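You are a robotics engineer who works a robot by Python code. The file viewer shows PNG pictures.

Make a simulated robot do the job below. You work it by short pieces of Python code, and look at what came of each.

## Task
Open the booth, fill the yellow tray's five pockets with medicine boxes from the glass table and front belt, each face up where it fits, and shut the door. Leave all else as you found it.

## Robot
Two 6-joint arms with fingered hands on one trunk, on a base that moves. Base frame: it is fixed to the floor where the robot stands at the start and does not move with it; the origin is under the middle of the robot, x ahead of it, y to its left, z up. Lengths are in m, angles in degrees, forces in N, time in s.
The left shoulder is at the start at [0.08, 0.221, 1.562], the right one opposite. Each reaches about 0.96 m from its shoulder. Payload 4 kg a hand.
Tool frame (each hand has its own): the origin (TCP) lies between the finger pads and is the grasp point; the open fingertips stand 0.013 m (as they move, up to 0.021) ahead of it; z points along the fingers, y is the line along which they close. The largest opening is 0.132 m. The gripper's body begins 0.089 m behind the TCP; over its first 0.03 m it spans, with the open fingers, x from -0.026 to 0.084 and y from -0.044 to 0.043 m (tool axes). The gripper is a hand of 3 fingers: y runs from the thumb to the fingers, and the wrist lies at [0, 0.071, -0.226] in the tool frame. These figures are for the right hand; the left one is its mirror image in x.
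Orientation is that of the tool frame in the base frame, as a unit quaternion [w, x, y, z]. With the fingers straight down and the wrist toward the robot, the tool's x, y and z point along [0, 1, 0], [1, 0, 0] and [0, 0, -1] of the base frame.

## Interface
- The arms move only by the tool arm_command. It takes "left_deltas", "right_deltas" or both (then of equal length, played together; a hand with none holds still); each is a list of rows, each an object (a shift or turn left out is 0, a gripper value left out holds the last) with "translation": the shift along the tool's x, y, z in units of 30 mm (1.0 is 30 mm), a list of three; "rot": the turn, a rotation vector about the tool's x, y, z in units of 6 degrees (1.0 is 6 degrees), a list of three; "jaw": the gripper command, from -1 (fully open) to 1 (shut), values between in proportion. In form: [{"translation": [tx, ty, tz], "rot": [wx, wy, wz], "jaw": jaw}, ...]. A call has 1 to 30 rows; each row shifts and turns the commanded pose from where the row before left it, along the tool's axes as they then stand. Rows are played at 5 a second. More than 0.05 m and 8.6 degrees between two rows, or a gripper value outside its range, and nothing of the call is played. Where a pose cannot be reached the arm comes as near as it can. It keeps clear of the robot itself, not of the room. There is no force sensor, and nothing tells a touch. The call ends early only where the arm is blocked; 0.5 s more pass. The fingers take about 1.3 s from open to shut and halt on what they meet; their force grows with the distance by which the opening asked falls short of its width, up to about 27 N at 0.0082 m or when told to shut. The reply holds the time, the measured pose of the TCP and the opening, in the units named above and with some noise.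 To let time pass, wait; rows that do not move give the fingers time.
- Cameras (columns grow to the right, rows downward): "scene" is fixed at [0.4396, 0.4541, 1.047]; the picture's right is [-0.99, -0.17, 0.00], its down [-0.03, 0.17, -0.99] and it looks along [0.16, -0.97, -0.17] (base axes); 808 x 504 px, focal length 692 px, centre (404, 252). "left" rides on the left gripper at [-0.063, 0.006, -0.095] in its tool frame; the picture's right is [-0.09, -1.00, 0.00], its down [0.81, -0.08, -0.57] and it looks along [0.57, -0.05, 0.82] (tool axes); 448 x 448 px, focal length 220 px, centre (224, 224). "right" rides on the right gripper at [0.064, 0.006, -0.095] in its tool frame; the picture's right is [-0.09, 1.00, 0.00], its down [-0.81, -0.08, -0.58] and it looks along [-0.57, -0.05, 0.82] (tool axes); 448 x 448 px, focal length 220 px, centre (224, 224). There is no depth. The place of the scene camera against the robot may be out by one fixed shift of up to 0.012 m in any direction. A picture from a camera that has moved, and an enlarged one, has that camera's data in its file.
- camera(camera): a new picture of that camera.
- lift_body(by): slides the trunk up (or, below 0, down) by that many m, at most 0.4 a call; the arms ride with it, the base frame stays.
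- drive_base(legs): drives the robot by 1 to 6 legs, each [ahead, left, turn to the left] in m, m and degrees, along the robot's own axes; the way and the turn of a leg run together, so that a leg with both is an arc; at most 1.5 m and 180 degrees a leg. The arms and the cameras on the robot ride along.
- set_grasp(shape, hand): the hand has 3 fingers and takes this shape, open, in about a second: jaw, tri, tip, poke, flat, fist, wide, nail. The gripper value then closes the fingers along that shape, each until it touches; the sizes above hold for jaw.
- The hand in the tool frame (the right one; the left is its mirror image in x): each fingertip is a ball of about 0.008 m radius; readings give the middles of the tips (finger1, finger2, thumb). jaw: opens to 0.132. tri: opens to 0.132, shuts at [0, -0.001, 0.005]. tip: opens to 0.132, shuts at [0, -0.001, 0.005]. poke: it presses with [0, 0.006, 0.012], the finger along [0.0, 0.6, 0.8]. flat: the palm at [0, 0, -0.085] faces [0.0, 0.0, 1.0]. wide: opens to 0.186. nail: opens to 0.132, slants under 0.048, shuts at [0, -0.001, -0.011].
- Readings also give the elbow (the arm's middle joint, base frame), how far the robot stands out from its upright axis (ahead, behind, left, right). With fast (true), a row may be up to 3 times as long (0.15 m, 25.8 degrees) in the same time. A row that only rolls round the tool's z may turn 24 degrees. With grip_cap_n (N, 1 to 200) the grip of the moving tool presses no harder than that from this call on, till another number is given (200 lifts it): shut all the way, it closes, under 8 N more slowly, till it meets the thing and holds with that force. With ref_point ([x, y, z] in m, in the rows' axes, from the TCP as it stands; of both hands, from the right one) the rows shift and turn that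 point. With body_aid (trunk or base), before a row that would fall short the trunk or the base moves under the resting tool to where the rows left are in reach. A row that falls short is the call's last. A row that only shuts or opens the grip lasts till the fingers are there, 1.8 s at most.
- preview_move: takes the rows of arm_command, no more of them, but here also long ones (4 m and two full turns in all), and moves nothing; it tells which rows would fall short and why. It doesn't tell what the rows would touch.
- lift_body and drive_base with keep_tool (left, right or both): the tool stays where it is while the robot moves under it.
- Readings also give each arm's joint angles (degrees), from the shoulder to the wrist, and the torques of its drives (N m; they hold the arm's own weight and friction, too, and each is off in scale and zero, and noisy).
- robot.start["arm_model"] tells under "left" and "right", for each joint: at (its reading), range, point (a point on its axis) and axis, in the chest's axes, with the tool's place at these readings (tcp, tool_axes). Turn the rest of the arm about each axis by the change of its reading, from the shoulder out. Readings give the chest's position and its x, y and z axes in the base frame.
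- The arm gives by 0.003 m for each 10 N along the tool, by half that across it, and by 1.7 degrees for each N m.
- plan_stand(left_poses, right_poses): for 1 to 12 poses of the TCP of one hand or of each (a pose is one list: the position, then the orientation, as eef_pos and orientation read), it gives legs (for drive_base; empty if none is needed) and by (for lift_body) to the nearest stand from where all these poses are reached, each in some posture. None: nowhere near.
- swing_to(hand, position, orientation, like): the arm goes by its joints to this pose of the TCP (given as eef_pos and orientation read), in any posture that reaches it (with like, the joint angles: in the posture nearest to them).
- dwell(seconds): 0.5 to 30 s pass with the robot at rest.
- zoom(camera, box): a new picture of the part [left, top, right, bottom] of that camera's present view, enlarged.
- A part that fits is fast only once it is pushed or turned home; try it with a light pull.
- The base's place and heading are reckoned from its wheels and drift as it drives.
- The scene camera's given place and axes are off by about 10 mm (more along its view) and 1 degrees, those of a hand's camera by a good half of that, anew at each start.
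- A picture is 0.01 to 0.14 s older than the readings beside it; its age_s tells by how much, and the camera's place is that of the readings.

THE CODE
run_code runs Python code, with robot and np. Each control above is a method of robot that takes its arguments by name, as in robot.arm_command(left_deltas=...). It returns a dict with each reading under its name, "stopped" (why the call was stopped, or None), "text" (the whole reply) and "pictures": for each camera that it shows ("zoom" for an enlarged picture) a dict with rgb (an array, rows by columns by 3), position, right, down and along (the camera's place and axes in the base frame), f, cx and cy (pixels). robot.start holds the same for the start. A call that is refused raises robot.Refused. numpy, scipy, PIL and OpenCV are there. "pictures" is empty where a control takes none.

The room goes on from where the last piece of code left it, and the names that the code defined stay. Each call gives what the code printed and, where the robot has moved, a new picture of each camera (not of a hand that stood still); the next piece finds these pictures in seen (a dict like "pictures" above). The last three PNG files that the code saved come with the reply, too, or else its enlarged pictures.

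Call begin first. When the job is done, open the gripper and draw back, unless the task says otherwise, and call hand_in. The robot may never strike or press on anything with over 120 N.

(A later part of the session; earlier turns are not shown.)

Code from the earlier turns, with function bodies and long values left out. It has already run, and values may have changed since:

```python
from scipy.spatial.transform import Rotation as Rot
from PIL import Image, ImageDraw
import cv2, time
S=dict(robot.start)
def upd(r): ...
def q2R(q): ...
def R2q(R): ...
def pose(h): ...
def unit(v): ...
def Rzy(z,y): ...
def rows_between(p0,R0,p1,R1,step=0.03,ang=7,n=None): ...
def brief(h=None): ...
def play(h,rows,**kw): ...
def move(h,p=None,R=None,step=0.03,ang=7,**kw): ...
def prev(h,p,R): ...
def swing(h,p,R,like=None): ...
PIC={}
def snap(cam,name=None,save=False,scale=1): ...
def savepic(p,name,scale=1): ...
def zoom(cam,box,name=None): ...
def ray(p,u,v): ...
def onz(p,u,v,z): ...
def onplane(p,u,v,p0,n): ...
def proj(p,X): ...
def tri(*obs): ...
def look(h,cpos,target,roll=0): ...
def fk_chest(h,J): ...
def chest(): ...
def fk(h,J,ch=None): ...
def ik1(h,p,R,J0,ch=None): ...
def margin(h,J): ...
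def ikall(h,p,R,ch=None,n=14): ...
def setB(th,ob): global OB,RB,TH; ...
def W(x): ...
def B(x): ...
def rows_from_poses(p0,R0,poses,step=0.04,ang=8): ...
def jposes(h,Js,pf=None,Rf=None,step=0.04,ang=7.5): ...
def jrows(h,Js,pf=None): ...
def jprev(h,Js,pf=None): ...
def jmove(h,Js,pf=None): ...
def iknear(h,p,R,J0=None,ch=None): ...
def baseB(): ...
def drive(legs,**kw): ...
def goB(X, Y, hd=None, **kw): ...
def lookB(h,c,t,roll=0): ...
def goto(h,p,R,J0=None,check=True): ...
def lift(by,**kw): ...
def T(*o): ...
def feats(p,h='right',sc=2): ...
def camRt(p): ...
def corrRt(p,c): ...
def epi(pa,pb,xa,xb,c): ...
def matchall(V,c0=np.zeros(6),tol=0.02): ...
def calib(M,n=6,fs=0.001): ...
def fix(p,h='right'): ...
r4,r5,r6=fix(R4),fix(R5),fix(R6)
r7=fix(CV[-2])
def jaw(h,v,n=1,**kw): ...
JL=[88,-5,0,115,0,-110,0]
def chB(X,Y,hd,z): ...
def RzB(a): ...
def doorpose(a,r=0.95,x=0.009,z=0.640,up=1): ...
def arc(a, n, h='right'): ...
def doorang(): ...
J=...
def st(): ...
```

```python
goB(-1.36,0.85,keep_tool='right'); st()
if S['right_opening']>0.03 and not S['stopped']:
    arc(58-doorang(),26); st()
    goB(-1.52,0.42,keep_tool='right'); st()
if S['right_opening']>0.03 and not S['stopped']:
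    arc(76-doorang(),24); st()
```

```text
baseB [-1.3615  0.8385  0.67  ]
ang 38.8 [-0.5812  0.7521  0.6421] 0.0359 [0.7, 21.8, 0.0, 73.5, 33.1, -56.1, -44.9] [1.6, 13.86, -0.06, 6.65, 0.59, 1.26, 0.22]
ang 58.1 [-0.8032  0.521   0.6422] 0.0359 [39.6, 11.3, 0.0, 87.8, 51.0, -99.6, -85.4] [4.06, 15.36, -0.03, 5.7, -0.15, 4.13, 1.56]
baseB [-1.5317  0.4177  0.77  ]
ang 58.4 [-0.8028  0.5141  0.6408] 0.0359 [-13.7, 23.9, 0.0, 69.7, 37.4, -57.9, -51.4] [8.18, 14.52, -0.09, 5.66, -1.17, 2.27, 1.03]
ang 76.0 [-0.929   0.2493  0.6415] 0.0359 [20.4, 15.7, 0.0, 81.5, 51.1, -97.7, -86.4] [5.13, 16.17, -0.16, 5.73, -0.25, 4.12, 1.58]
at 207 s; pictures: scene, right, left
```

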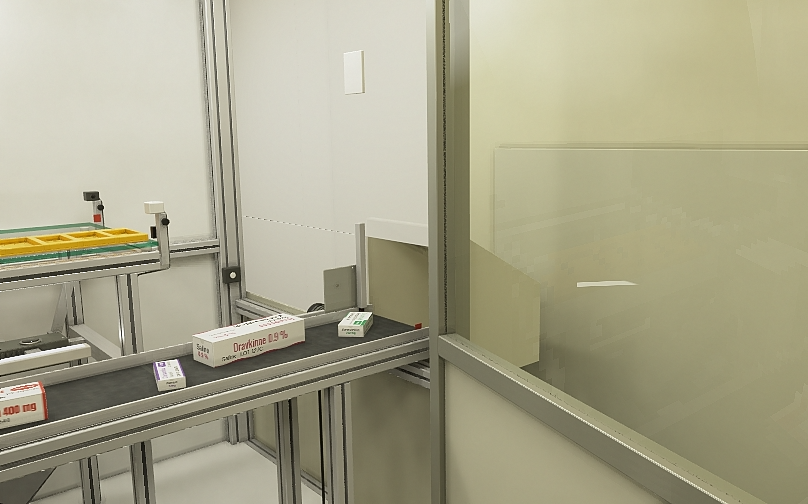

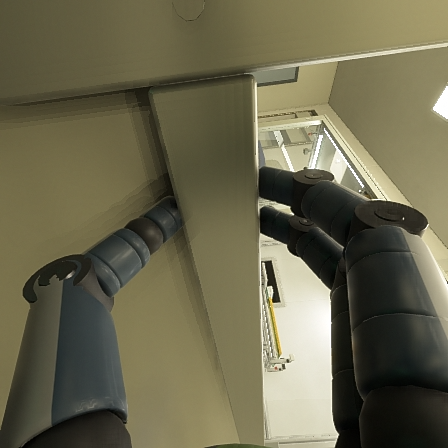

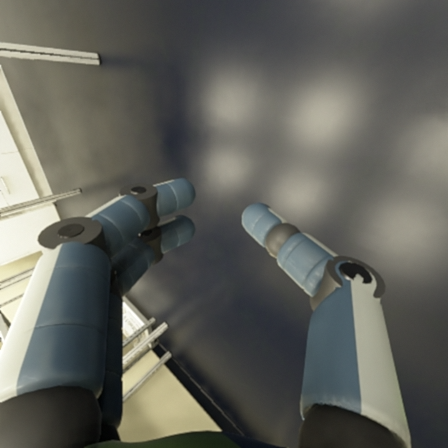

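```python
p,R=pose('right'); move('right',p+R[:,0]*0.006,R); st()
goB(-1.52,0.15,keep_tool='right'); st()
if S['right_opening']>0.03 and not S['stopped']:
    arc(86-doorang(),14); st()
    arc(92-doorang(),12); st()
```

```text
move err [ 0.0031 -0.0047 -0.    ] ang 0.4
ang 76.0 [-0.9294  0.2494  0.6415] 0.0359 [20.5, 15.2, 0.0, 82.3, 51.1, -97.7, -86.0] [2.22, 11.95, -0.19, 5.75, 0.3, 1.85, 0.67]
baseB [-1.5185  0.1371  0.37  ]
ang 76.6 [-0.9314  0.2397  0.6426] 0.0359 [-12.9, 10.9, 0.0, 88.2, 44.4, -74.0, -62.8] [5.13, 11.46, -0.09, 5.96, -0.63, 2.07, 0.81]
ang 86.0 [-0.9645  0.0861  0.6419] 0.0359 [7.7, 10.6, 0.0, 88.5, 51.2, -96.5, -83.1] [4.15, 13.88, -0.18, 5.54, -0.47, 3.42, 1.29]
ang 92.2 [-0.9704 -0.0183  0.6416] 0.036 [19.7, 17.4, 0.0, 78.8, 50.9, -108.8, -96.4] [1.38, 16.33, -0.13, 5.8, 0.36, 4.07, 1.62]
at 219 s; pictures: scene, right, left
```

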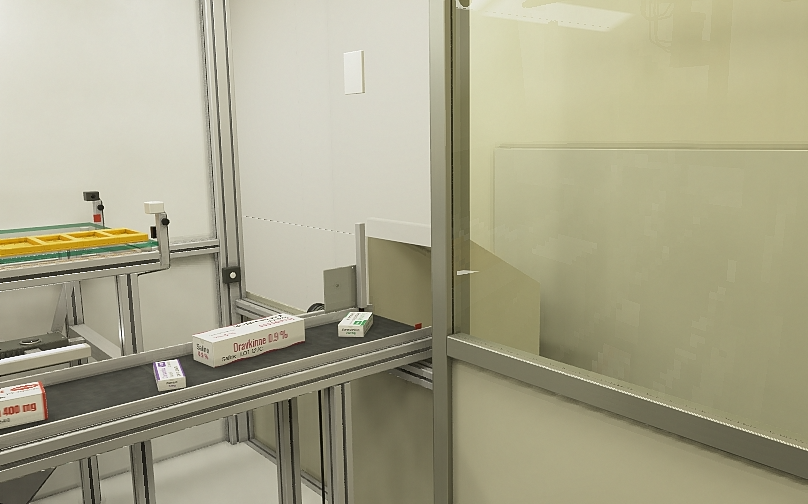

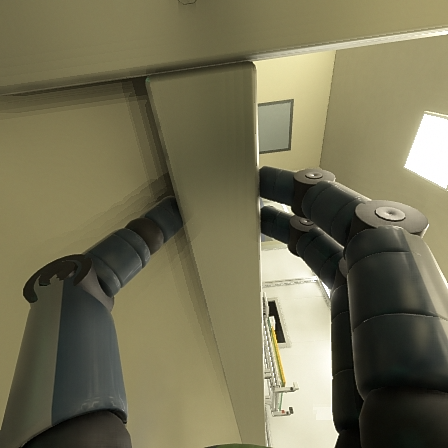

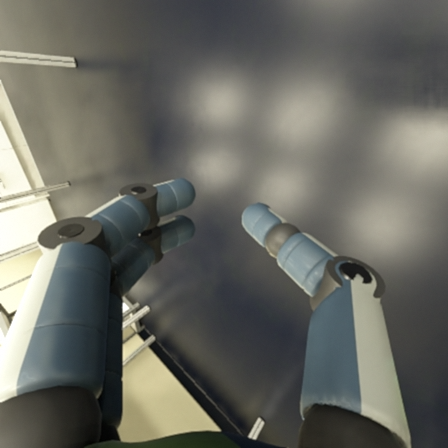

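```python
REL=dict(base=baseB(),J=list(S['right_joint angles']),p=B(pose('right')[0]))
jaw('right',-0.1,2)
p,R=pose('right'); move('right',p-R[:,2]*0.05,R,step=0.015); st()
PIC['rel1']=fix(snap('right')); s1=snap('scene','sc_open')
upd(robot.dwell(seconds=3)); s2=snap('scene')
print(np.abs(s1['rgb'].astype(float)-s2['rgb'])[300:,450:].mean())
p,R=pose('right')
print(prev('right',p+R[:,0]*0.2,R))
```

```text
ang 95.1 [-0.9639 -0.0677  0.6402] 0.072 [24.9, 21.0, 0.0, 73.7, 49.7, -111.1, -100.9] [-0.02, 11.62, -0.19, 5.14, 1.03, -0.25, -0.07]
0.896725636250776
right hand would fall short: row 2, 3, 4, 5 (row 2: joint 5 at its end (1 is at the shoulder); short by 0.026 m and 0.0 degrees; the last pose is in reach with the trunk moved by 0.1 m; with body_aid the robot looks for a place from which the rows are in reach)
right fingertips at the last pose, as now bent (base frame): [[-0.33, -0.151, 0.686], [-0.312, -0.167, 0.686], [-0.321, -0.158, 0.597]]
at 225 s; pictures: scene, right
```

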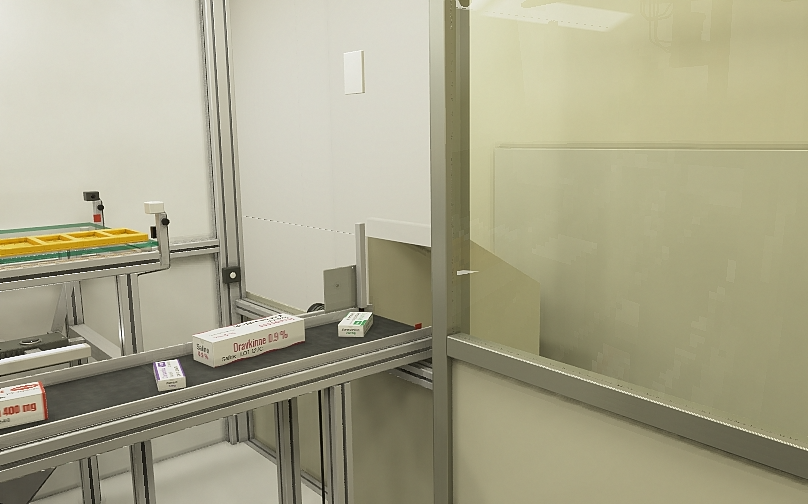

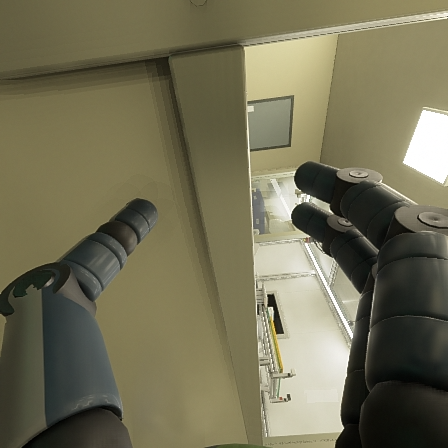

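```python
l=snap('left')
for u,v in((75,63),(68,185),(148,310),(155,338),(262,420)): print(B(onz(l,u,v,0)))
print(l['position'],B(l['position']))
p,R=lookB('left',[-1.62,0.75,0.85],[-2.4,0.1,0.5],0)
print(ikall('left',p,R))
for ro in (-90,90,180):
    p,R=lookB('left',[-1.62,0.75,0.85],[-2.4,0.1,0.5],ro)
    print(ro,ikall('left',p,R))
```

```text
[-1.3587  2.2818  0.    ]
[-2.3724  3.1866  0.    ]
[-3.298   2.0332  0.    ]
[-3.7728  2.0057  0.    ]
[-3.2307  0.7448  0.    ]
[0.0336 0.5724 0.6098] [-1.3588  0.7301  0.6098]
[array([ 97.1704,   5.0879,   0.    , 103.5116,  83.8741,  79.6728,
       -31.7431])]
-90 []
90 []
180 []
at 225 s; pictures: none, as the robot has not moved
```

```python
p,R=lookB('left',[-1.62,0.75,0.85],[-2.4,0.1,0.5],0)
print(goto('left',p,R,J0=[97,5,0,103,84,80,-32])); l=snap('left','Lb',True,2)
```

```text
rows 33 B range [-1.7043  0.6812  0.5443] [-1.3721  0.9569  0.9158]
True
at 234 s; pictures: scene, left, Lb.png
```

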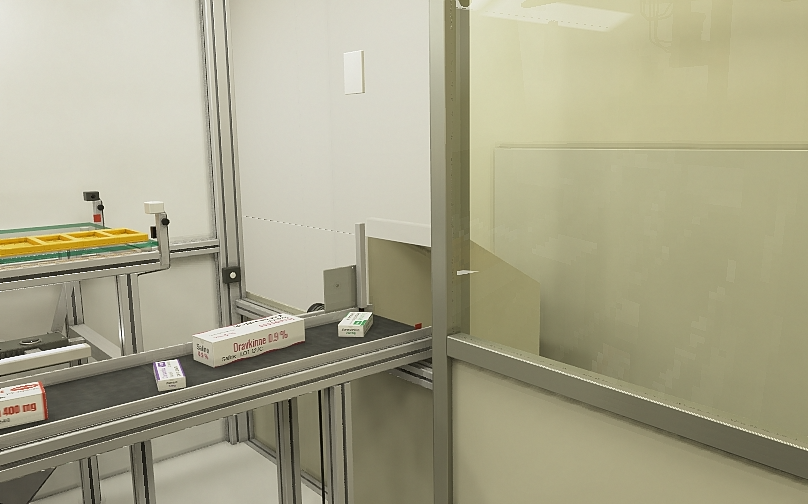

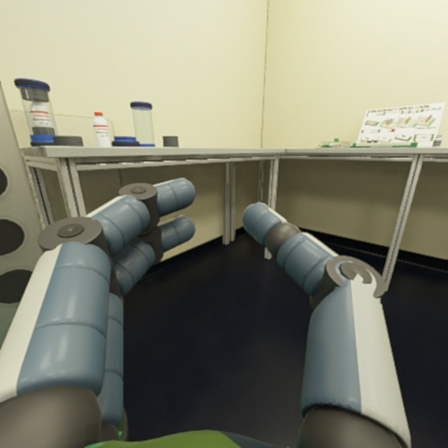

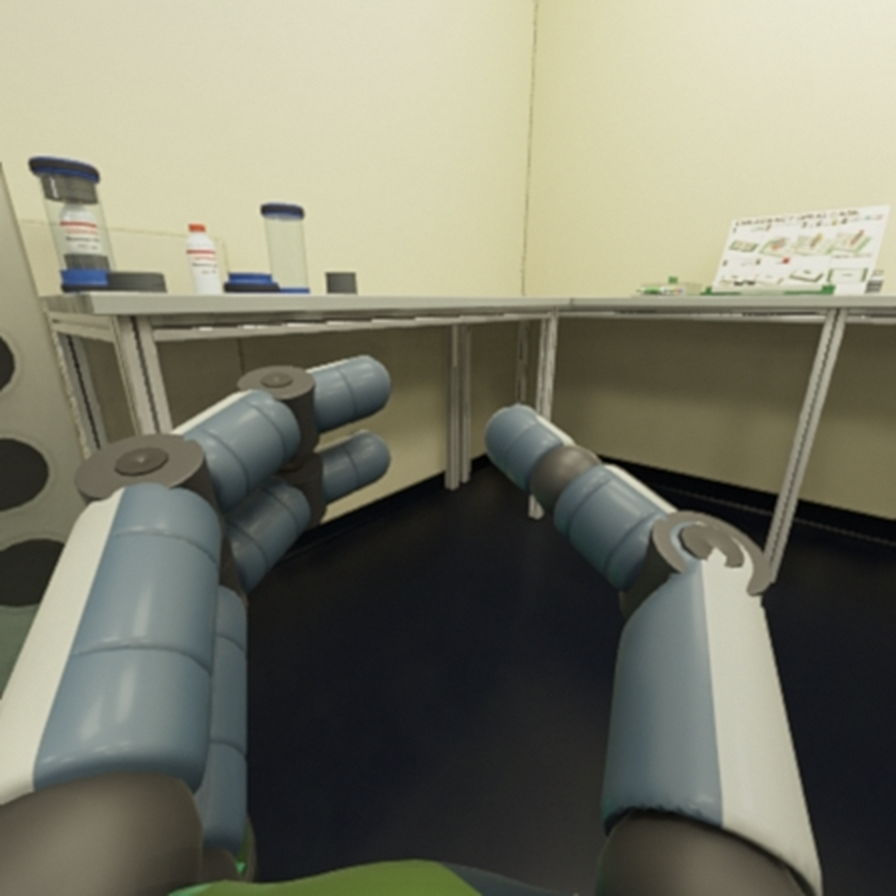

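```python
for u,v in((537,518),(453,488),(775,583)): print('foot',B(onz(l,u/2,v/2,0)))
for Y in(0.0,-0.05,0.05):
    print(Y,B(onplane(l,93/2,296/2,W([0,Y,0]),RB[:,1])),B(onplane(l,570/2,298/2,W([0,Y,0]),RB[:,1])))
print(B(onplane(l,45/2,296/2,W([0,-0.5,0]),RB[:,1])))
print(baseB(),S['stands out'])
a=zoom('left',[0,60,200,260]);savepic(a,'a',2)
```

```text
foot [-3.0745 -0.0009  0.    ]
foot [-3.0819 -0.4495 -0.    ]
foot [-3.1778  0.7836  0.    ]
0.0 [-1.7876 -0.      0.8484] [-3.1996  0.      0.8452]
-0.05 [-1.7986 -0.05    0.8485] [-3.3045 -0.05    0.8451]
0.05 [-1.7765  0.05    0.8484] [-3.0947  0.05    0.8454]
[-1.8175 -0.5     0.8486]
[-1.5185  0.1372  0.37  ] [0.595, 0.29, 0.678, 0.497]
at 234 s; pictures: a.png
```

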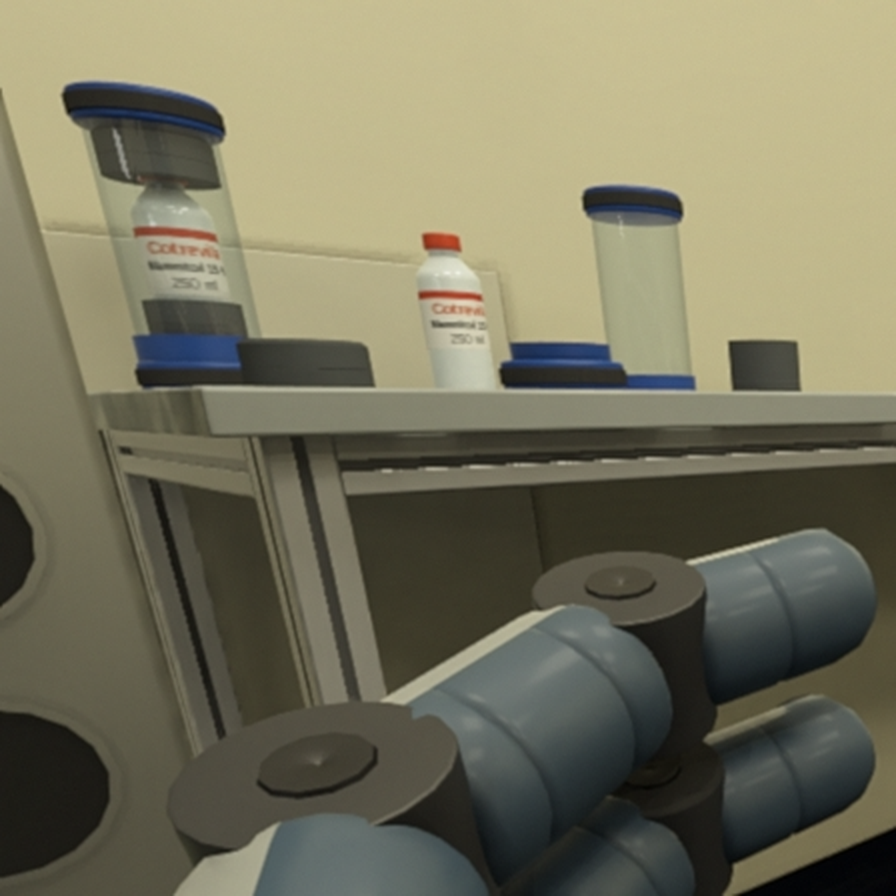

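```python
t=jprev('left',[JL]);print(t[:60])
if 'every row' in t: jmove('left',[JL])
J=np.array(S['right_joint angles']); Js=[]
for P,a in(([-1.02,-0.11,0.64],85),([-1.10,-0.13,0.62],76),([-1.18,-0.13,0.60],68)):
    J,e=ik1('right',W(P),RB@RzB(a)@Rzy([1,0,0],[0,0,1]),J); _,_,pts=fk('right',J); Js.append(J)
    print(np.round(J),round(e,4),'elbow',B(pts[3]),'wrist',B(pts[5]))
print(jprev('right',Js))
```

```text
rows 33 B range [-1.7059  0.6993  0.5405] [-1.3771  0.9585  0.9178]
every row is in reach
left fingertips at the last pose, as n
[  33.   14.    0.   83.   49. -115. -103.] 0.0062 elbow [-1.3295 -0.1474  0.7009] wrist [-1.0398 -0.333   0.7068]
[  43.    1.    0.   96.   49. -115. -104.] 0.0127 elbow [-1.4059 -0.1078  0.681 ] wrist [-1.155  -0.3433  0.6834]
[  55.  -12.    0.  105.   47. -115. -110.] 0.0185 elbow [-1.459  -0.0469  0.6804] wrist [-1.2628 -0.3289  0.6618]
rows 7 B range [-1.1706 -0.1297  0.5891] [-0.9876 -0.0891  0.6373]
every row is in reach
right fingertips at the last pose, as now bent (base frame): [[-0.371, -0.191, 0.632], [-0.36, -0.213, 0.633], [-0.365, -0.205, 0.543]]
at 242 s; pictures: scene, left
```

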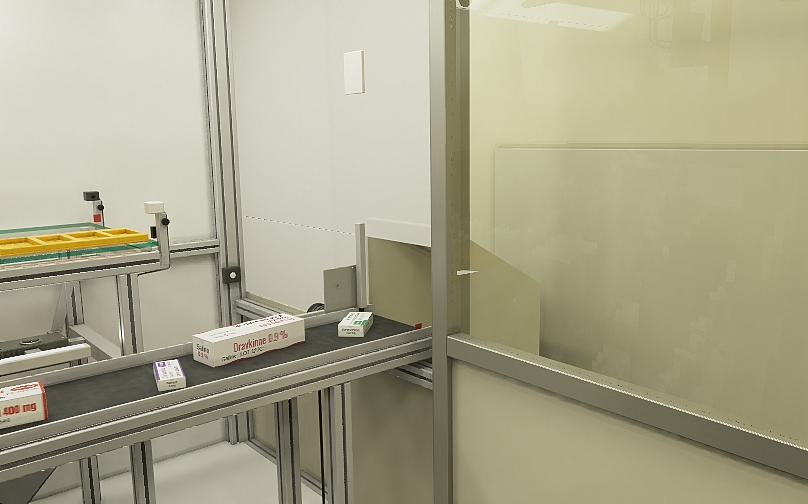

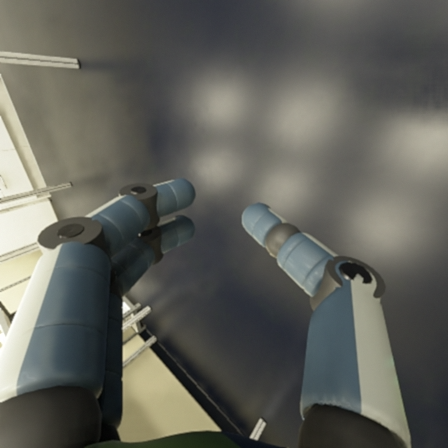

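```python
for J in Js: J[5]=-112
t=jprev('right',Js);print(t[:40])
if 'every row' in t:
    jmove('right',Js); print(B(pose('right')[0]),S['stands out'])
    snap('right','e1',True)
    if B(pose('right')[0])[0]<-1.15: goB(-1.52,0.72)
```

```text
rows 7 B range [-1.1612 -0.1345  0.5855] [-0.9856 -0.0932  0.6356]
every row is in reach
right fingertips a
[-1.1599 -0.1308  0.5857] [0.378, 0.29, 0.685, 0.538]
baseB [-1.5186  0.7329  0.27  ]
at 248 s; pictures: scene, right, left, e1.png
```

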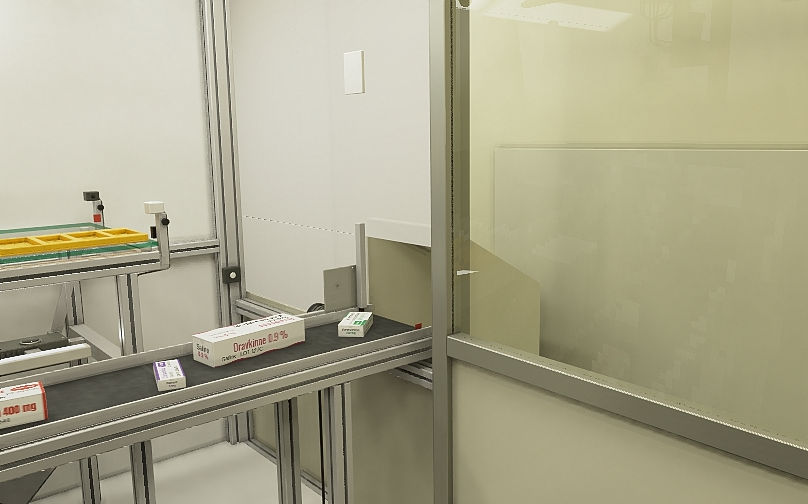

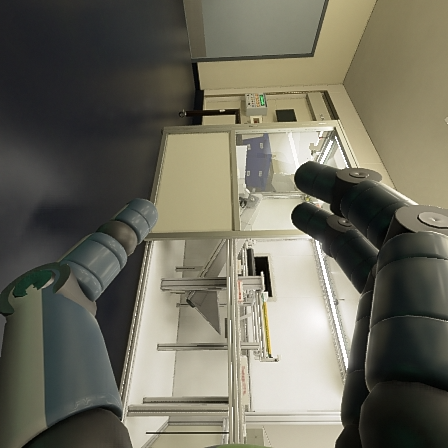

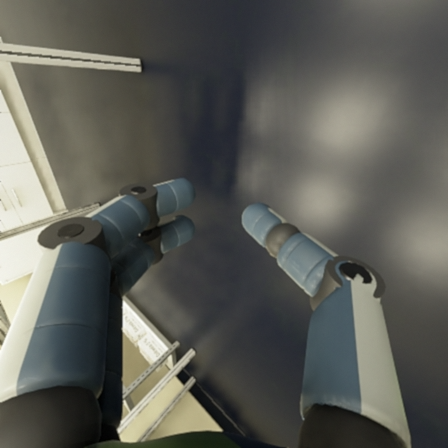

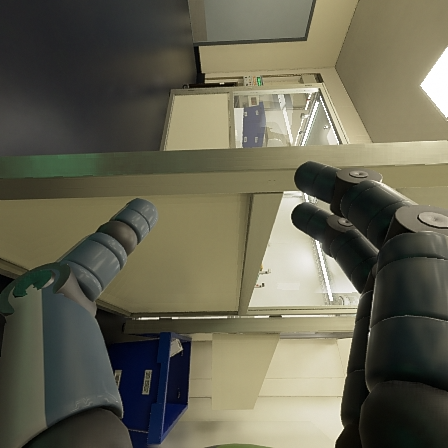

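```python
def Rdown(psi,tilt=0):
    # tool y at heading psi in booth frame; tilt leans fingers toward +X
    R=Rzy([0,0,-1],[np.cos(np.radians(psi)),np.sin(np.radians(psi)),0])
    return RB@Rot.from_euler('y',-tilt,degrees=True).as_matrix()@R
print('tray FR',T((r4,531,471),(r7,433,367)),'FL',T((r4,422,510),(r7,272,358)))
print('red',T((r4,470,620),(r7,303,517)),'orange',T((r4,382,642),(r7,150,520)),'purple',T((r4,572,585),(r7,453,506)),'green',T((r4,693,519),(r7,594,473)),'blue',T((r4,396,495),(r7,238,338)))
for st_ in((-0.30,0.55,0,1.25),(-0.30,0.95,0,1.25)):
  for P,psis in(([0.50,0.55,0.88],(180,0,90,-90)),([0.14,0.75,0.66],(180,90,-90))):
    for psi in psis:
        print(st_,P,psi,[np.round(J) for J in ikall('right',W(P),Rdown(psi),ch=chB(*st_),n=10)])
```

```text
tray FR (array([0.439 , 0.4211, 0.8442]), array([0.0004, 0.0004])) FL (array([0.4163, 0.7529, 0.8517]), array([0.0022, 0.0022]))
red (array([0.2299, 0.7445, 0.6466]), array([0.0027, 0.0027])) orange (array([0.2667, 0.9385, 0.6555]), array([0.0013, 0.0013])) purple (array([0.2151, 0.4763, 0.6315]), array([0.0011, 0.0011])) green (array([0.2413, 0.0478, 0.6426]), array([0.0008, 0.0008])) blue (array([0.5196, 0.7886, 0.8656]), array([0.0029, 0.0029]))
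(-0.3, 0.55, 0, 1.25) [0.5, 0.55, 0.88] 180 [array([ -19.,   60.,    0.,   38.,  -14.,  -60., -159.])]
(-0.3, 0.55, 0, 1.25) [0.5, 0.55, 0.88] 0 []
(-0.3, 0.55, 0, 1.25) [0.5, 0.55, 0.88] 90 []
(-0.3, 0.55, 0, 1.25) [0.5, 0.55, 0.88] -90 []
(-0.3, 0.55, 0, 1.25) [0.14, 0.75, 0.66] 180 [array([-55.,  21.,   0.,  71., 146.,  70.,  61.]), array([ -55.,   21.,    0.,   71.,  -34.,  -70., -119.])]
(-0.3, 0.55, 0, 1.25) [0.14, 0.75, 0.66] 90 [array([-54.,  44.,   0.,  32., 156., 108., 143.]), array([ -54.,   44.,    0.,   32.,  -24., -108.,  -37.])]
(-0.3, 0.55, 0, 1.25) [0.14, 0.75, 0.66] -90 [array([ -44.,   19.,    0.,   73., -149.,   66.,  -52.]), array([-44.,  19.,   0.,  73.,  31., -66., 128.])]
(-0.3, 0.95, 0, 1.25) [0.5, 0.55, 0.88] 180 [array([ 16.,  57.,   0.,  44.,  11., -63., 163.])]
(-0.3, 0.95, 0, 1.25) [0.5, 0.55, 0.88] 0 []
(-0.3, 0.95, 0, 1.25) [0.5, 0.55, 0.88] 90 []
(-0.3, 0.95, 0, 1.25) [0.5, 0.55, 0.88] -90 []
(-0.3, 0.95, 0, 1.25) [0.14, 0.75, 0.66] 180 []
(-0.3, 0.95, 0, 1.25) [0.14, 0.75, 0.66] 90 [array([-14.,  -1.,   0.,  99., 140., 105.,  95.]), array([ -14.,   -1.,    0.,   99.,  -40., -105.,  -85.])]
(-0.3, 0.95, 0, 1.25) [0.14, 0.75, 0.66] -90 [array([   8.,   -2.,    0.,  101., -139.,  101.,  -91.]), array([   8.,   -2.,    0.,  100.,   41., -101.,   89.])]
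at 248 s; pictures: none, as the robot has not moved
```

```python
lift(0.30)
goB(-1.25,0.72)
b=baseB()
p=W([b[0]+0.50,b[1]-0.02,1.02]);R=Rdown(180)
J,e=iknear('right',p,R,[-25,10,0,100,-20,-70,-150]);print(J,e)
Jm=[10,5,0,100,10,-75,-110]
t=jprev('right',[Jm,J],p);print(t)
if 'every row' in t: jmove('right',[Jm,J],p); move('right',p,R); brief(); print(S['stands out'])
```

```text
baseB [-1.241  0.72   0.37 ]
[ -28.7001   18.3264    0.      121.3822  -18.5094 -102.7327 -161.2171] 1.7400589986464072e-09
rows 22 B range [-0.8615  0.454   0.835 ] [-0.6636  0.7     1.02  ]
every row is in reach
right fingertips at the last pose, as now bent (base frame): [[0.446, 0.175, 1.015], [0.462, 0.193, 1.015], [0.522, 0.127, 1.017]]
left pos [0.6051, 0.9335, 0.8406] q [0.121, 0.335, 0.878, 0.32] open 0.0259 J [87.9, -4.9, 0.0, 115.5, 0.0, -110.6, -0.1] elb [0.3221, 0.6171, 0.9752]
right pos [0.4887, 0.1548, 1.0186] q [0.001, -0.424, 0.906, -0.001] open 0.072 J [-29.0, 18.3, 0.0, 121.9, -18.9, -103.0, -161.1] elb [0.1885, 0.2439, 1.0065]
t 260.8 base [0.1177, 0.4893, -39.4] chest [0.1179, 0.4947, 1.3518] stopped None
[0.579, 0.29, 0.685, 0.317]
at 261 s; pictures: scene, right, left
```

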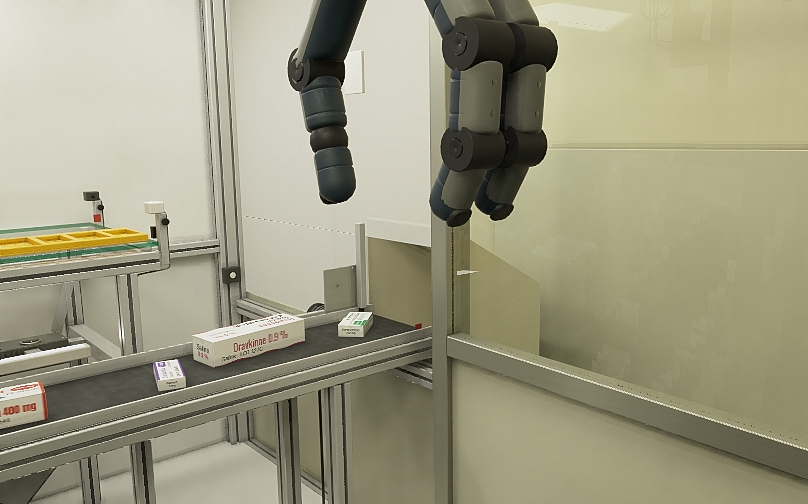

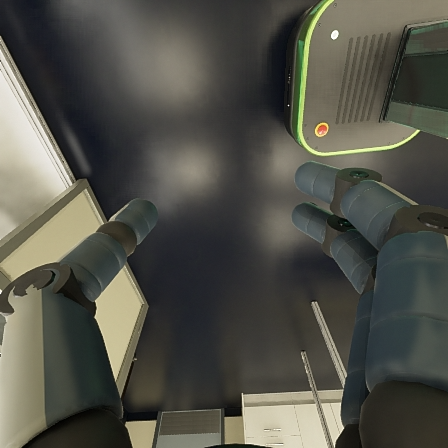

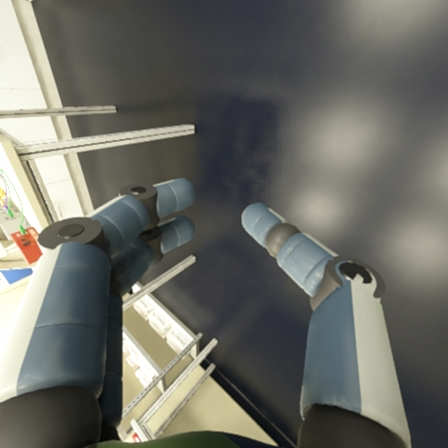

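```python
r=fix(seen['right'])
for z in(0.05,0.15,0.25): print(z,B(onz(r,285,100,z))-np.r_[baseB()[:2],0],B(onz(r,299,100,z))-np.r_[baseB()[:2],0])
print('left door bottom corner',B(onz(r,86,179,0.027)))
jaw('right',-1)
goB(-0.95,0.50); goB(-0.52,0.50); brief('right')
PIC['A1']=fix(snap('right')); savepic(PIC['A1'],'a',2)
```

```text
0.05 [0.2322 0.0521 0.05  ] [0.1726 0.0587 0.05  ]
0.15 [0.2566 0.0398 0.15  ] [0.2026 0.0457 0.15  ]
0.25 [0.2811 0.0274 0.25  ] [0.2326 0.0327 0.25  ]
left door bottom corner [0.0103 1.0287 0.027 ]
baseB [-0.9522  0.4985  0.27  ]
baseB [-0.5122  0.5013 -0.23  ]
right pos [0.9092, -0.4899, 1.0214] q [0.001, -0.42, 0.908, 0.0] open 0.1312 J [-28.9, 18.4, 0.0, 121.9, -18.6, -103.4, -161.1] elb [0.6113, -0.3959, 1.0102]
t 267.9 base [0.538, -0.145, -40.0] chest [0.5419, -0.1469, 1.3525] stopped None
at 268 s; pictures: scene, right, left, a.png
```

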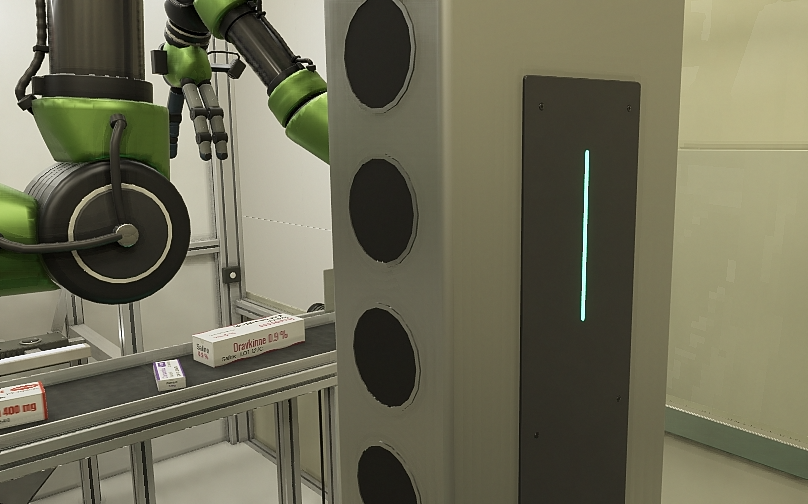

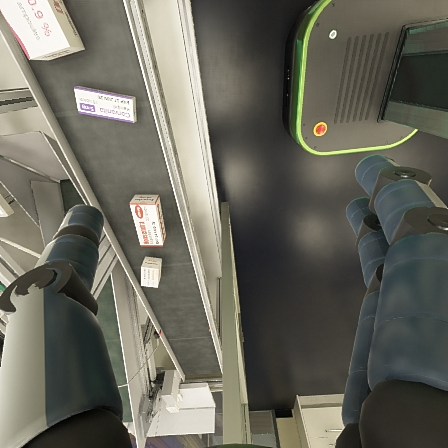

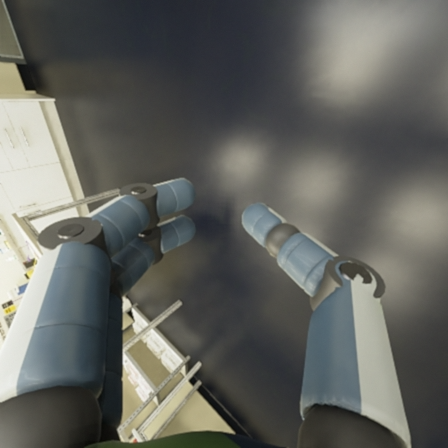

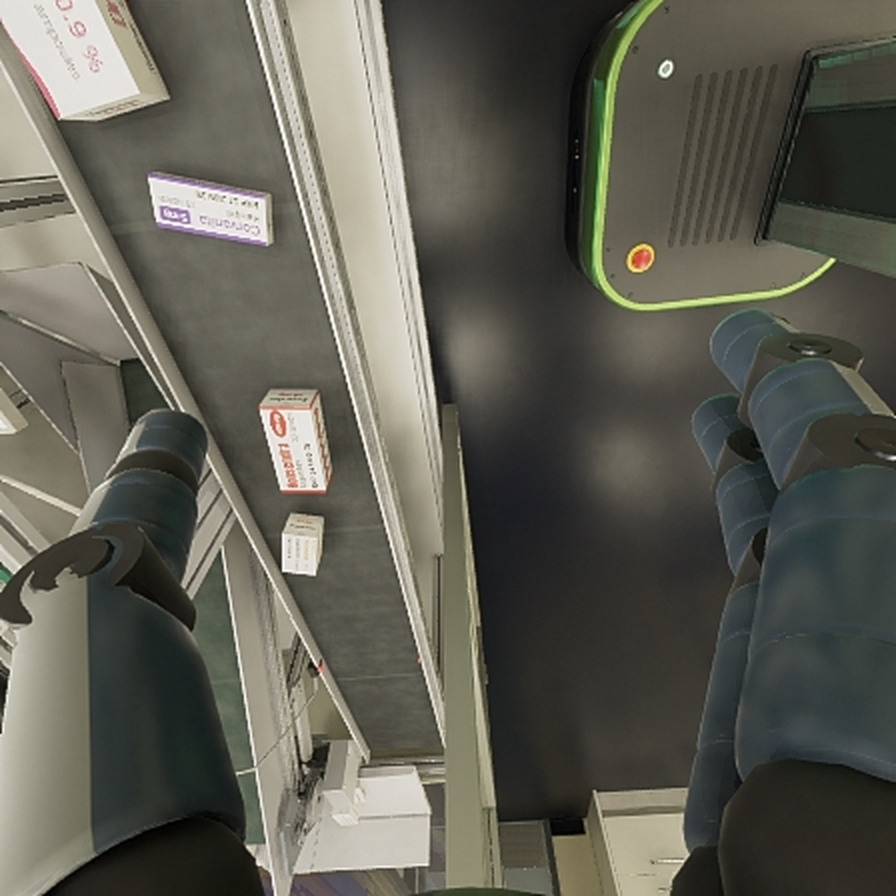

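```python
goB(-0.32,0.50)
print(B(fk('left',S['left_joint angles'])[2]),B(pose('left')[0]))
p=W([0.42,0.52,1.02]);R=Rdown(172)
print(goto('right',p,R)); upd(robot.dwell(seconds=0.5)); brief('right')
PIC['A2']=fix(snap('right')); savepic(PIC['A2'],'a',2)
```

```text
baseB [-0.3109  0.4991 -0.53  ]
[[-0.2302  0.7232  1.455 ]
 [-0.2301  0.723   1.3514]
 [-0.2303  0.7131  1.2393]
 [-0.2293  0.7278  0.9745]
 [-0.2245  0.8435  0.9773]
 [-0.2154  1.0612  1.0585]
 [-0.2154  1.0611  0.9885]] [-0.2106  1.1503  0.8418]
rows 7 B range [0.2279 0.4828 1.0146] [0.42 0.52 1.02]
True
right pos [1.2678, -0.7273, 1.0204] q [0.003, -0.363, 0.932, -0.003] open 0.1312 J [-23.7, 48.3, 0.0, 67.8, -19.7, -80.3, -151.9] elb [0.9047, -0.5764, 1.1328]
t 273.4 base [0.6913, -0.2755, -40.3] chest [0.696, -0.2757, 1.3527] stopped None
at 273 s; pictures: scene, right, left, a.png
```

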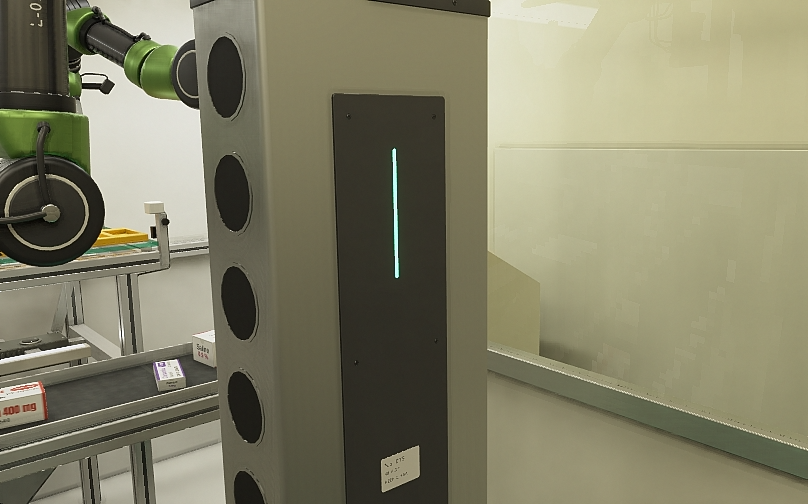

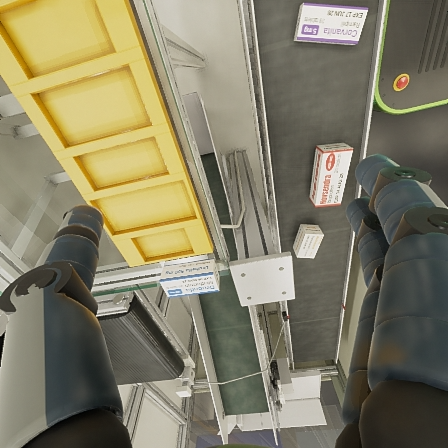

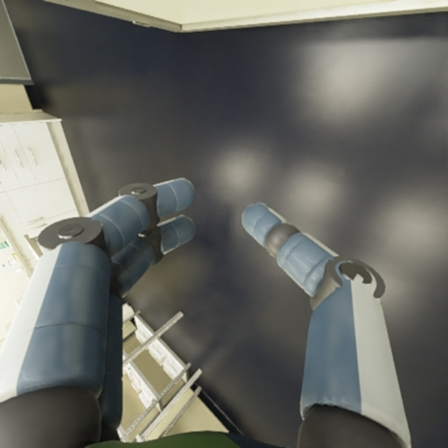

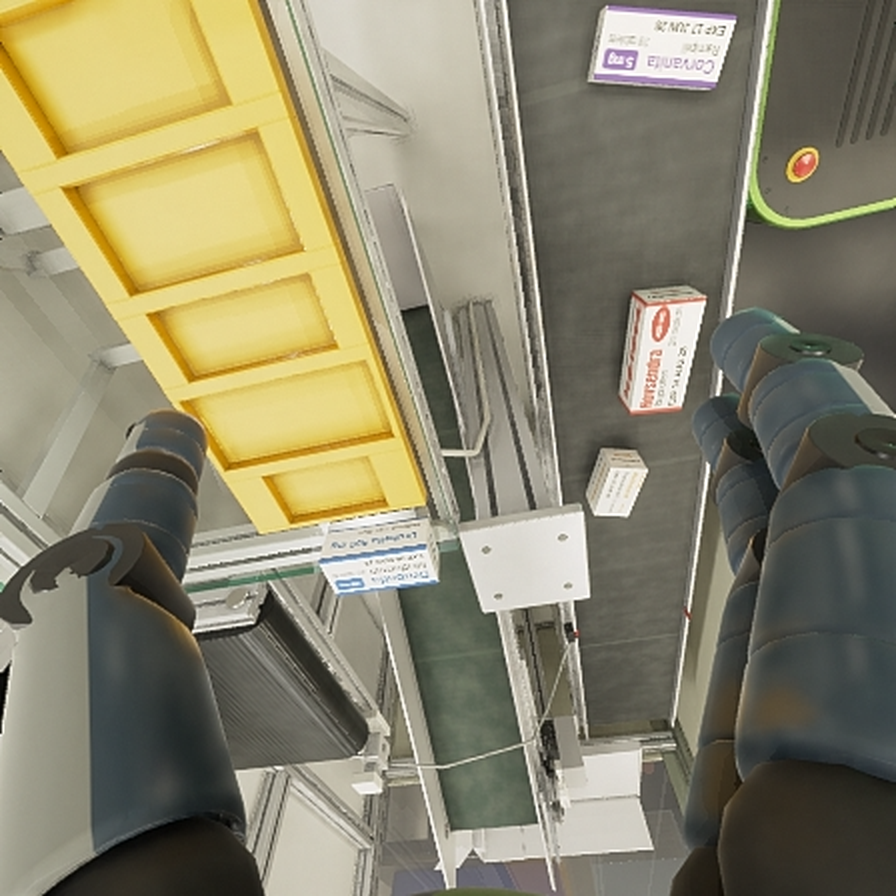

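```python
def view(name,P,psi,tilt=0,roll=0,save=None,zb=None):
    R=Rdown(psi,tilt)@Rot.from_euler('y',roll,degrees=True).as_matrix()
    ok=goto('right',W(P),R)
    if not ok: return None
    upd(robot.dwell(seconds=0.5)); PIC[name]=fix(snap('right'))
    if zb is not None: PIC[name+'z']=fix(zoom('right',zb))
    if save: savepic(PIC[name],save,2)
    return PIC[name]
def ortho(p,z,x0,x1,y0,y1,res=0.0004,grid=0.02):
    # picture up = +X, picture left = +Y
    xs=np.arange(x1,x0,-res)-res/2; ys=np.arange(y1,y0,-res)-res/2
    YY,XX=np.meshgrid(ys,xs); P=W(np.stack([XX,YY,np.full_like(XX,z)],-1).reshape(-1,3))
    uv=proj(p,P).reshape(XX.shape+(2,)).astype(np.float32)-0.5
    im=cv2.remap(np.asarray(p['rgb']).astype(np.uint8),uv[...,0],uv[...,1],cv2.INTER_CUBIC)
    if grid:
        im=np.ascontiguousarray(im)
        for x in np.arange(np.ceil(x0/grid)*grid,x1,grid):
            v=int(round((x1-x)/res)); cv2.line(im,(0,v),(12,v),(255,0,0),1); cv2.putText(im,'%.2f'%x,(14,v+4),0,0.4,(255,0,0),1)
        for y in np.arange(np.ceil(y0/grid)*grid,y1,grid):
            u=int(round((y1-y)/res)); cv2.line(im,(u,0),(u,12),(255,0,0),1); cv2.putText(im,'%.2f'%y,(u-14,24),0,0.4,(255,0,0),1)
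    return im
def sv(im,name): Image.fromarray(im).save(name+'.png')
view('A3',[0.50,0.47,1.02],170,roll=10,save='a')
view('A4',[0.48,0.62,1.0],175,roll=10,save='b')
view('A5',[0.44,0.72,0.99],178,tilt=8,save='c');brief('right')
```

```text
rows 5 B range [0.4486 0.47   1.0176] [0.5    0.5126 1.02  ]
IK fail [ -30.9217   74.0277    0.       12.1079  -34.0786  -56.7907 -136.6475] 0.03165937706775359
IK fail [ -37.9428   72.3795    0.       12.1091  -37.9033  -49.2271 -124.1081] 0.011649101524831295
right pos [1.2962, -0.8167, 1.0222] q [-0.081, -0.345, 0.935, -0.031] open 0.1312 J [-20.2, 68.7, 0.0, 26.6, -28.7, -64.8, -148.7] elb [0.9518, -0.6203, 1.2548]
t 276.7 base [0.6913, -0.2755, -40.3] chest [0.6963, -0.276, 1.3527] stopped None
at 277 s; pictures: scene, right, a.png
```

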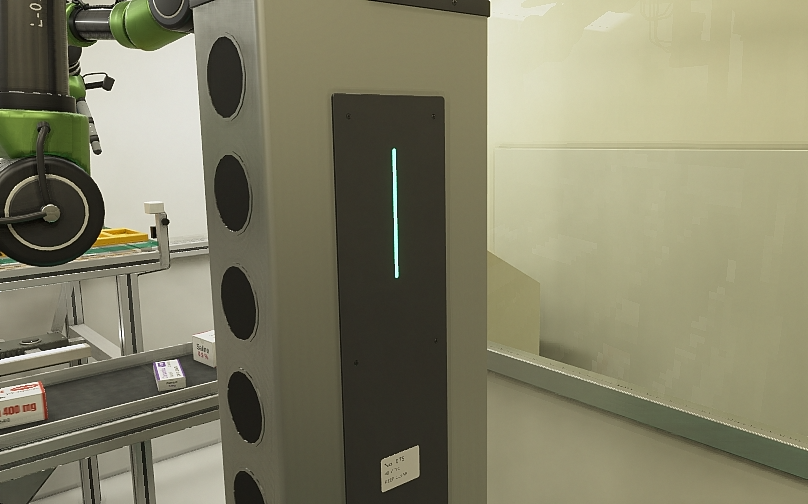

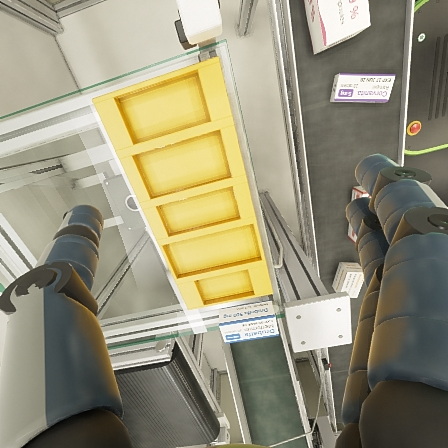

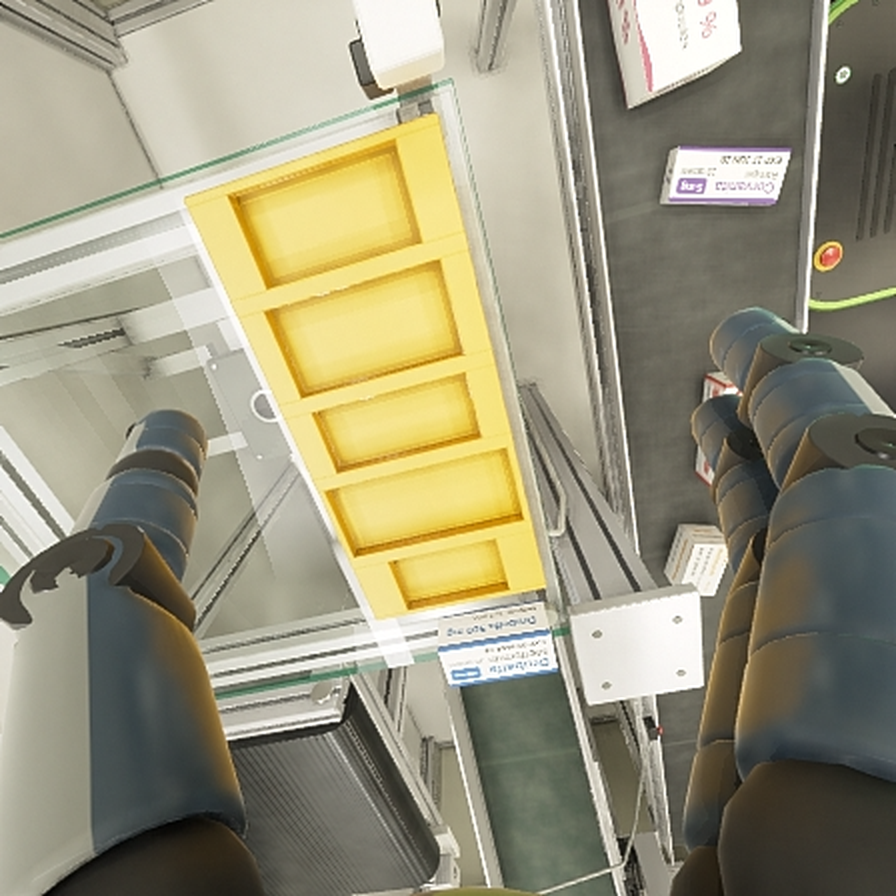

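```python
A2,A3=PIC['A2'],PIC['A3']
pp={'p2 far R':((62,187),(262,311)),'p2 near R':((258,130),(440,259)),'p2 near L':((304,249),(463,354)),'p2 far L':((131,296),(301,398)),
'p3 near R':((310,274),(466,373)),'p3 far R':((145,315),(311,414)),'p3 near L':((338,346),(480,436)),
'p4 near R':((365,361),(508,447)),'p4 near L':((394,436),(522,520)),'p4 far L':((226,470),(355,557)),
'p5 near L':((387,507),(509,589)),'p5 far L':((290,524),(409,610)),'p5 far R':((261,477),(388,561)),'tray nearL':((426,505),(545,589))}
for k,(a,b) in pp.items(): print(k,*T((A2,*a),(A3,*b)))
print('blue top nearL',*T((A2,438,582),(A3,559,673)),'farL',*T((A2,335,594),(A3,450,686)),'farR',*T((A2,319,560),(A3,438,649)),'nearR',*T((A2,434,543),(A3,553,629)))
print('purple',*T((A2,737,10),(A3,791,149)),*T((A2,606,6),(A3,678,147)),*T((A2,593,80),(A3,670,204)),*T((A2,716,87),(A3,778,204)))
sv(ortho(A3,0.848,0.38,0.60,0.38,0.85,0.0005),'a')
```

```text
p2 far R [0.6139 0.4336 0.8411] [0.0005 0.0005]
p2 near R [0.4972 0.4355 0.845 ] [0. 0.]
p2 near L [0.4985 0.4933 0.8445] [0.0007 0.0007]
p2 far L [0.6121 0.4928 0.8444] [0.0004 0.0004]
p3 near R [0.5    0.5061 0.8462] [0.0001 0.0001]
p3 far R [0.609  0.5046 0.8472] [0.0004 0.0004]
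p3 near L [0.5021 0.5536 0.8424] [0.0004 0.0004]
p4 near R [0.4852 0.5633 0.8523] [0.0004 0.0004]
p4 near L [0.4879 0.6305 0.8429] [0.0007 0.0007]
p4 far L [0.6237 0.6269 0.8469] [0.0005 0.0005]
p5 near L [0.5122 0.6904 0.85  ] [0.0004 0.0004]
p5 far L [0.5985 0.69   0.8497] [0.0001 0.0001]
p5 far R [0.5999 0.6389 0.8468] [0.0004 0.0004]
tray nearL [0.4834 0.7053 0.8411] [0.0007 0.0007]
blue top nearL [0.4893 0.771  0.8701] [0.0011 0.0011] farL [0.5831 0.7636 0.8701] [0.0003 0.0003] farR [0.5819 0.7223 0.8658] [0.0005 0.0005] nearR [0.4851 0.7398 0.8526] [0.0006 0.0006]
purple [0.1699 0.4368 0.6502] [0.0016 0.0016] [0.263  0.4081 0.637 ] [0.0001 0.0001] [0.2798 0.4522 0.6525] [0.0008 0.0008] [0.1792 0.4805 0.6482] [0.0006 0.0006]
at 277 s; pictures: a.png
```

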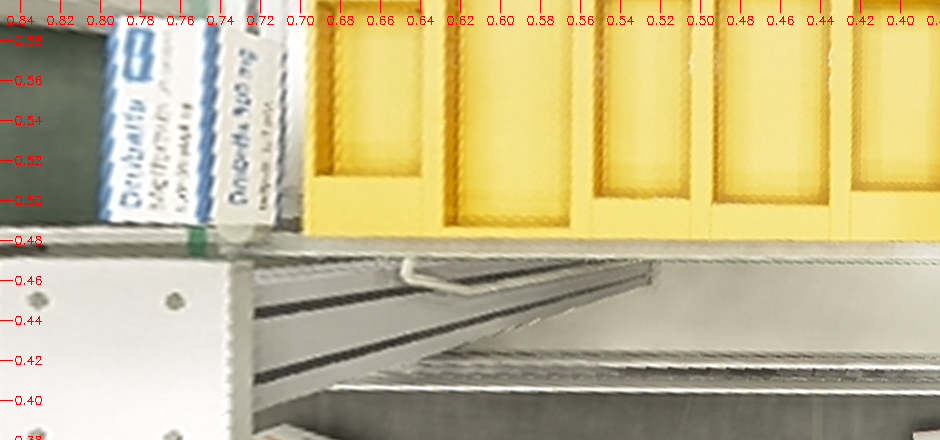

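```python
print('sill',B(onz(PIC['A1'],385/2,1,0.0)),B(onz(PIC['A1'],440/2,400/2,0.0)), 'left door edge',B(onz(PIC['A1'],456/2,404/2,0.027)))
view('A6',[0.30,0.50,1.0],160)
view('B0',[0.14,0.50,0.88],110)
view('B1',[0.10,0.44,0.76],90,save='a')
view('B2',[0.10,0.68,0.78],100,save='b')
view('B3',[0.11,0.80,0.80],120,save='c');brief('right')
```

```text
sill [0.061 0.2   0.   ] [0.0665 1.0263 0.    ] left door edge [0.0211 1.0301 0.027 ]
rows 8 B range [0.3    0.4814 0.9992] [0.4841 0.5033 1.0153]
IK fail [ -38.4886   11.1706    0.      101.7746  -43.3761 -115.      -91.9686] 0.02826378109639523
IK fail [ -34.3566    2.6302    0.       93.8124  -36.0278 -115.      -66.7102] 0.009692178452916627
IK fail [ -55.848    31.4948    0.       56.3645  -29.8197 -115.      -50.9672] 0.005827816768111012
IK fail [-62.4094  57.6554   0.      12.1085 -32.9339 -92.0821 -52.4067] 0.008922014011944658
right pos [1.1608, -0.6658, 0.9992] q [0.003, -0.26, 0.966, 0.0] open 0.1312 J [-28.1, 30.9, 0.0, 96.1, -28.5, -96.4, -143.1] elb [0.8312, -0.5413, 1.0479]
t 280.4 base [0.6913, -0.2755, -40.3] chest [0.6956, -0.2754, 1.3527] stopped None
at 280 s; pictures: scene, right
```

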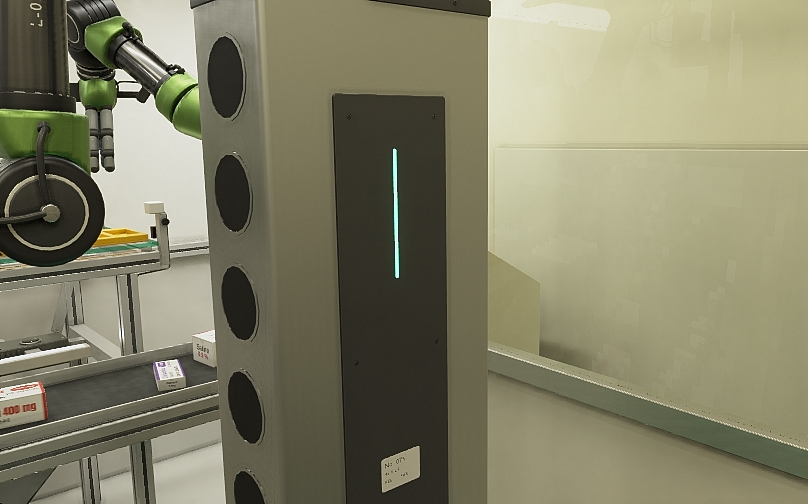

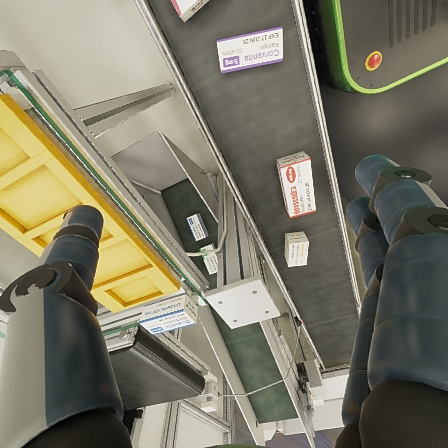

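```python
b=baseB()
for z in(1.25,1.35,1.45):
  for P in([0.16,0.40,0.78],[0.2,0.62,0.78],[0.18,0.22,0.80]):
    out=[]
    for psi in(90,120,150,175):
        J,e=ik1('right',W(P),Rdown(psi),[-30,20,0,80,-30,-90,-psi+30],chB(b[0],b[1],b[2],z)); out.append((psi,round(margin('right',J)) if e<0.001 else None))
    print(z,P,out)
```

```text
1.25 [0.16, 0.4, 0.78] [(90, None), (120, 6), (150, 23), (175, 15)]
1.25 [0.2, 0.62, 0.78] [(90, None), (120, 3), (150, 19), (175, 32)]
1.25 [0.18, 0.22, 0.8] [(90, 2), (120, 18), (150, 14), (175, None)]
1.35 [0.16, 0.4, 0.78] [(90, 1), (120, 19), (150, 37), (175, 20)]
1.35 [0.2, 0.62, 0.78] [(90, 4), (120, 16), (150, 32), (175, 45)]
1.35 [0.18, 0.22, 0.8] [(90, 13), (120, 32), (150, 19), (175, None)]
1.45 [0.16, 0.4, 0.78] [(90, 15), (120, 32), (150, 51), (175, 27)]
1.45 [0.2, 0.62, 0.78] [(90, None), (120, 11), (150, 42), (175, 53)]
1.45 [0.18, 0.22, 0.8] [(90, 26), (120, 45), (150, 25), (175, None)]
at 280 s; pictures: none, as the robot has not moved
```

```python
view('B0',[0.20,0.45,0.90],150)
view('B1',[0.15,0.36,0.78],130,save='a')
view('B2',[0.22,0.60,0.76],170,save='b')
view('B3',[0.24,0.72,0.80],175,save='c');brief('right')
```

```text
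rows 5 B range [0.2  0.45 0.9 ] [0.2774 0.4891 0.9715]
rows 5 B range [0.15 0.36 0.78] [0.1929 0.4318 0.8743]
rows 8 B range [0.1669 0.3875 0.7594] [0.22   0.6    0.7745]
rows 4 B range [0.2289 0.6326 0.7672] [0.24 0.72 0.8 ]
right pos [1.2565, -0.4584, 0.7984] q [0.002, -0.382, 0.924, -0.002] open 0.1312 J [-48.5, 37.4, 0.0, 50.2, -34.9, -65.1, -117.8] elb [0.8667, -0.4568, 1.0774]
t 291.3 base [0.6913, -0.2755, -40.3] chest [0.6951, -0.2753, 1.3522] stopped None
at 291 s; pictures: scene, right, a.png, b.png, c.png
```

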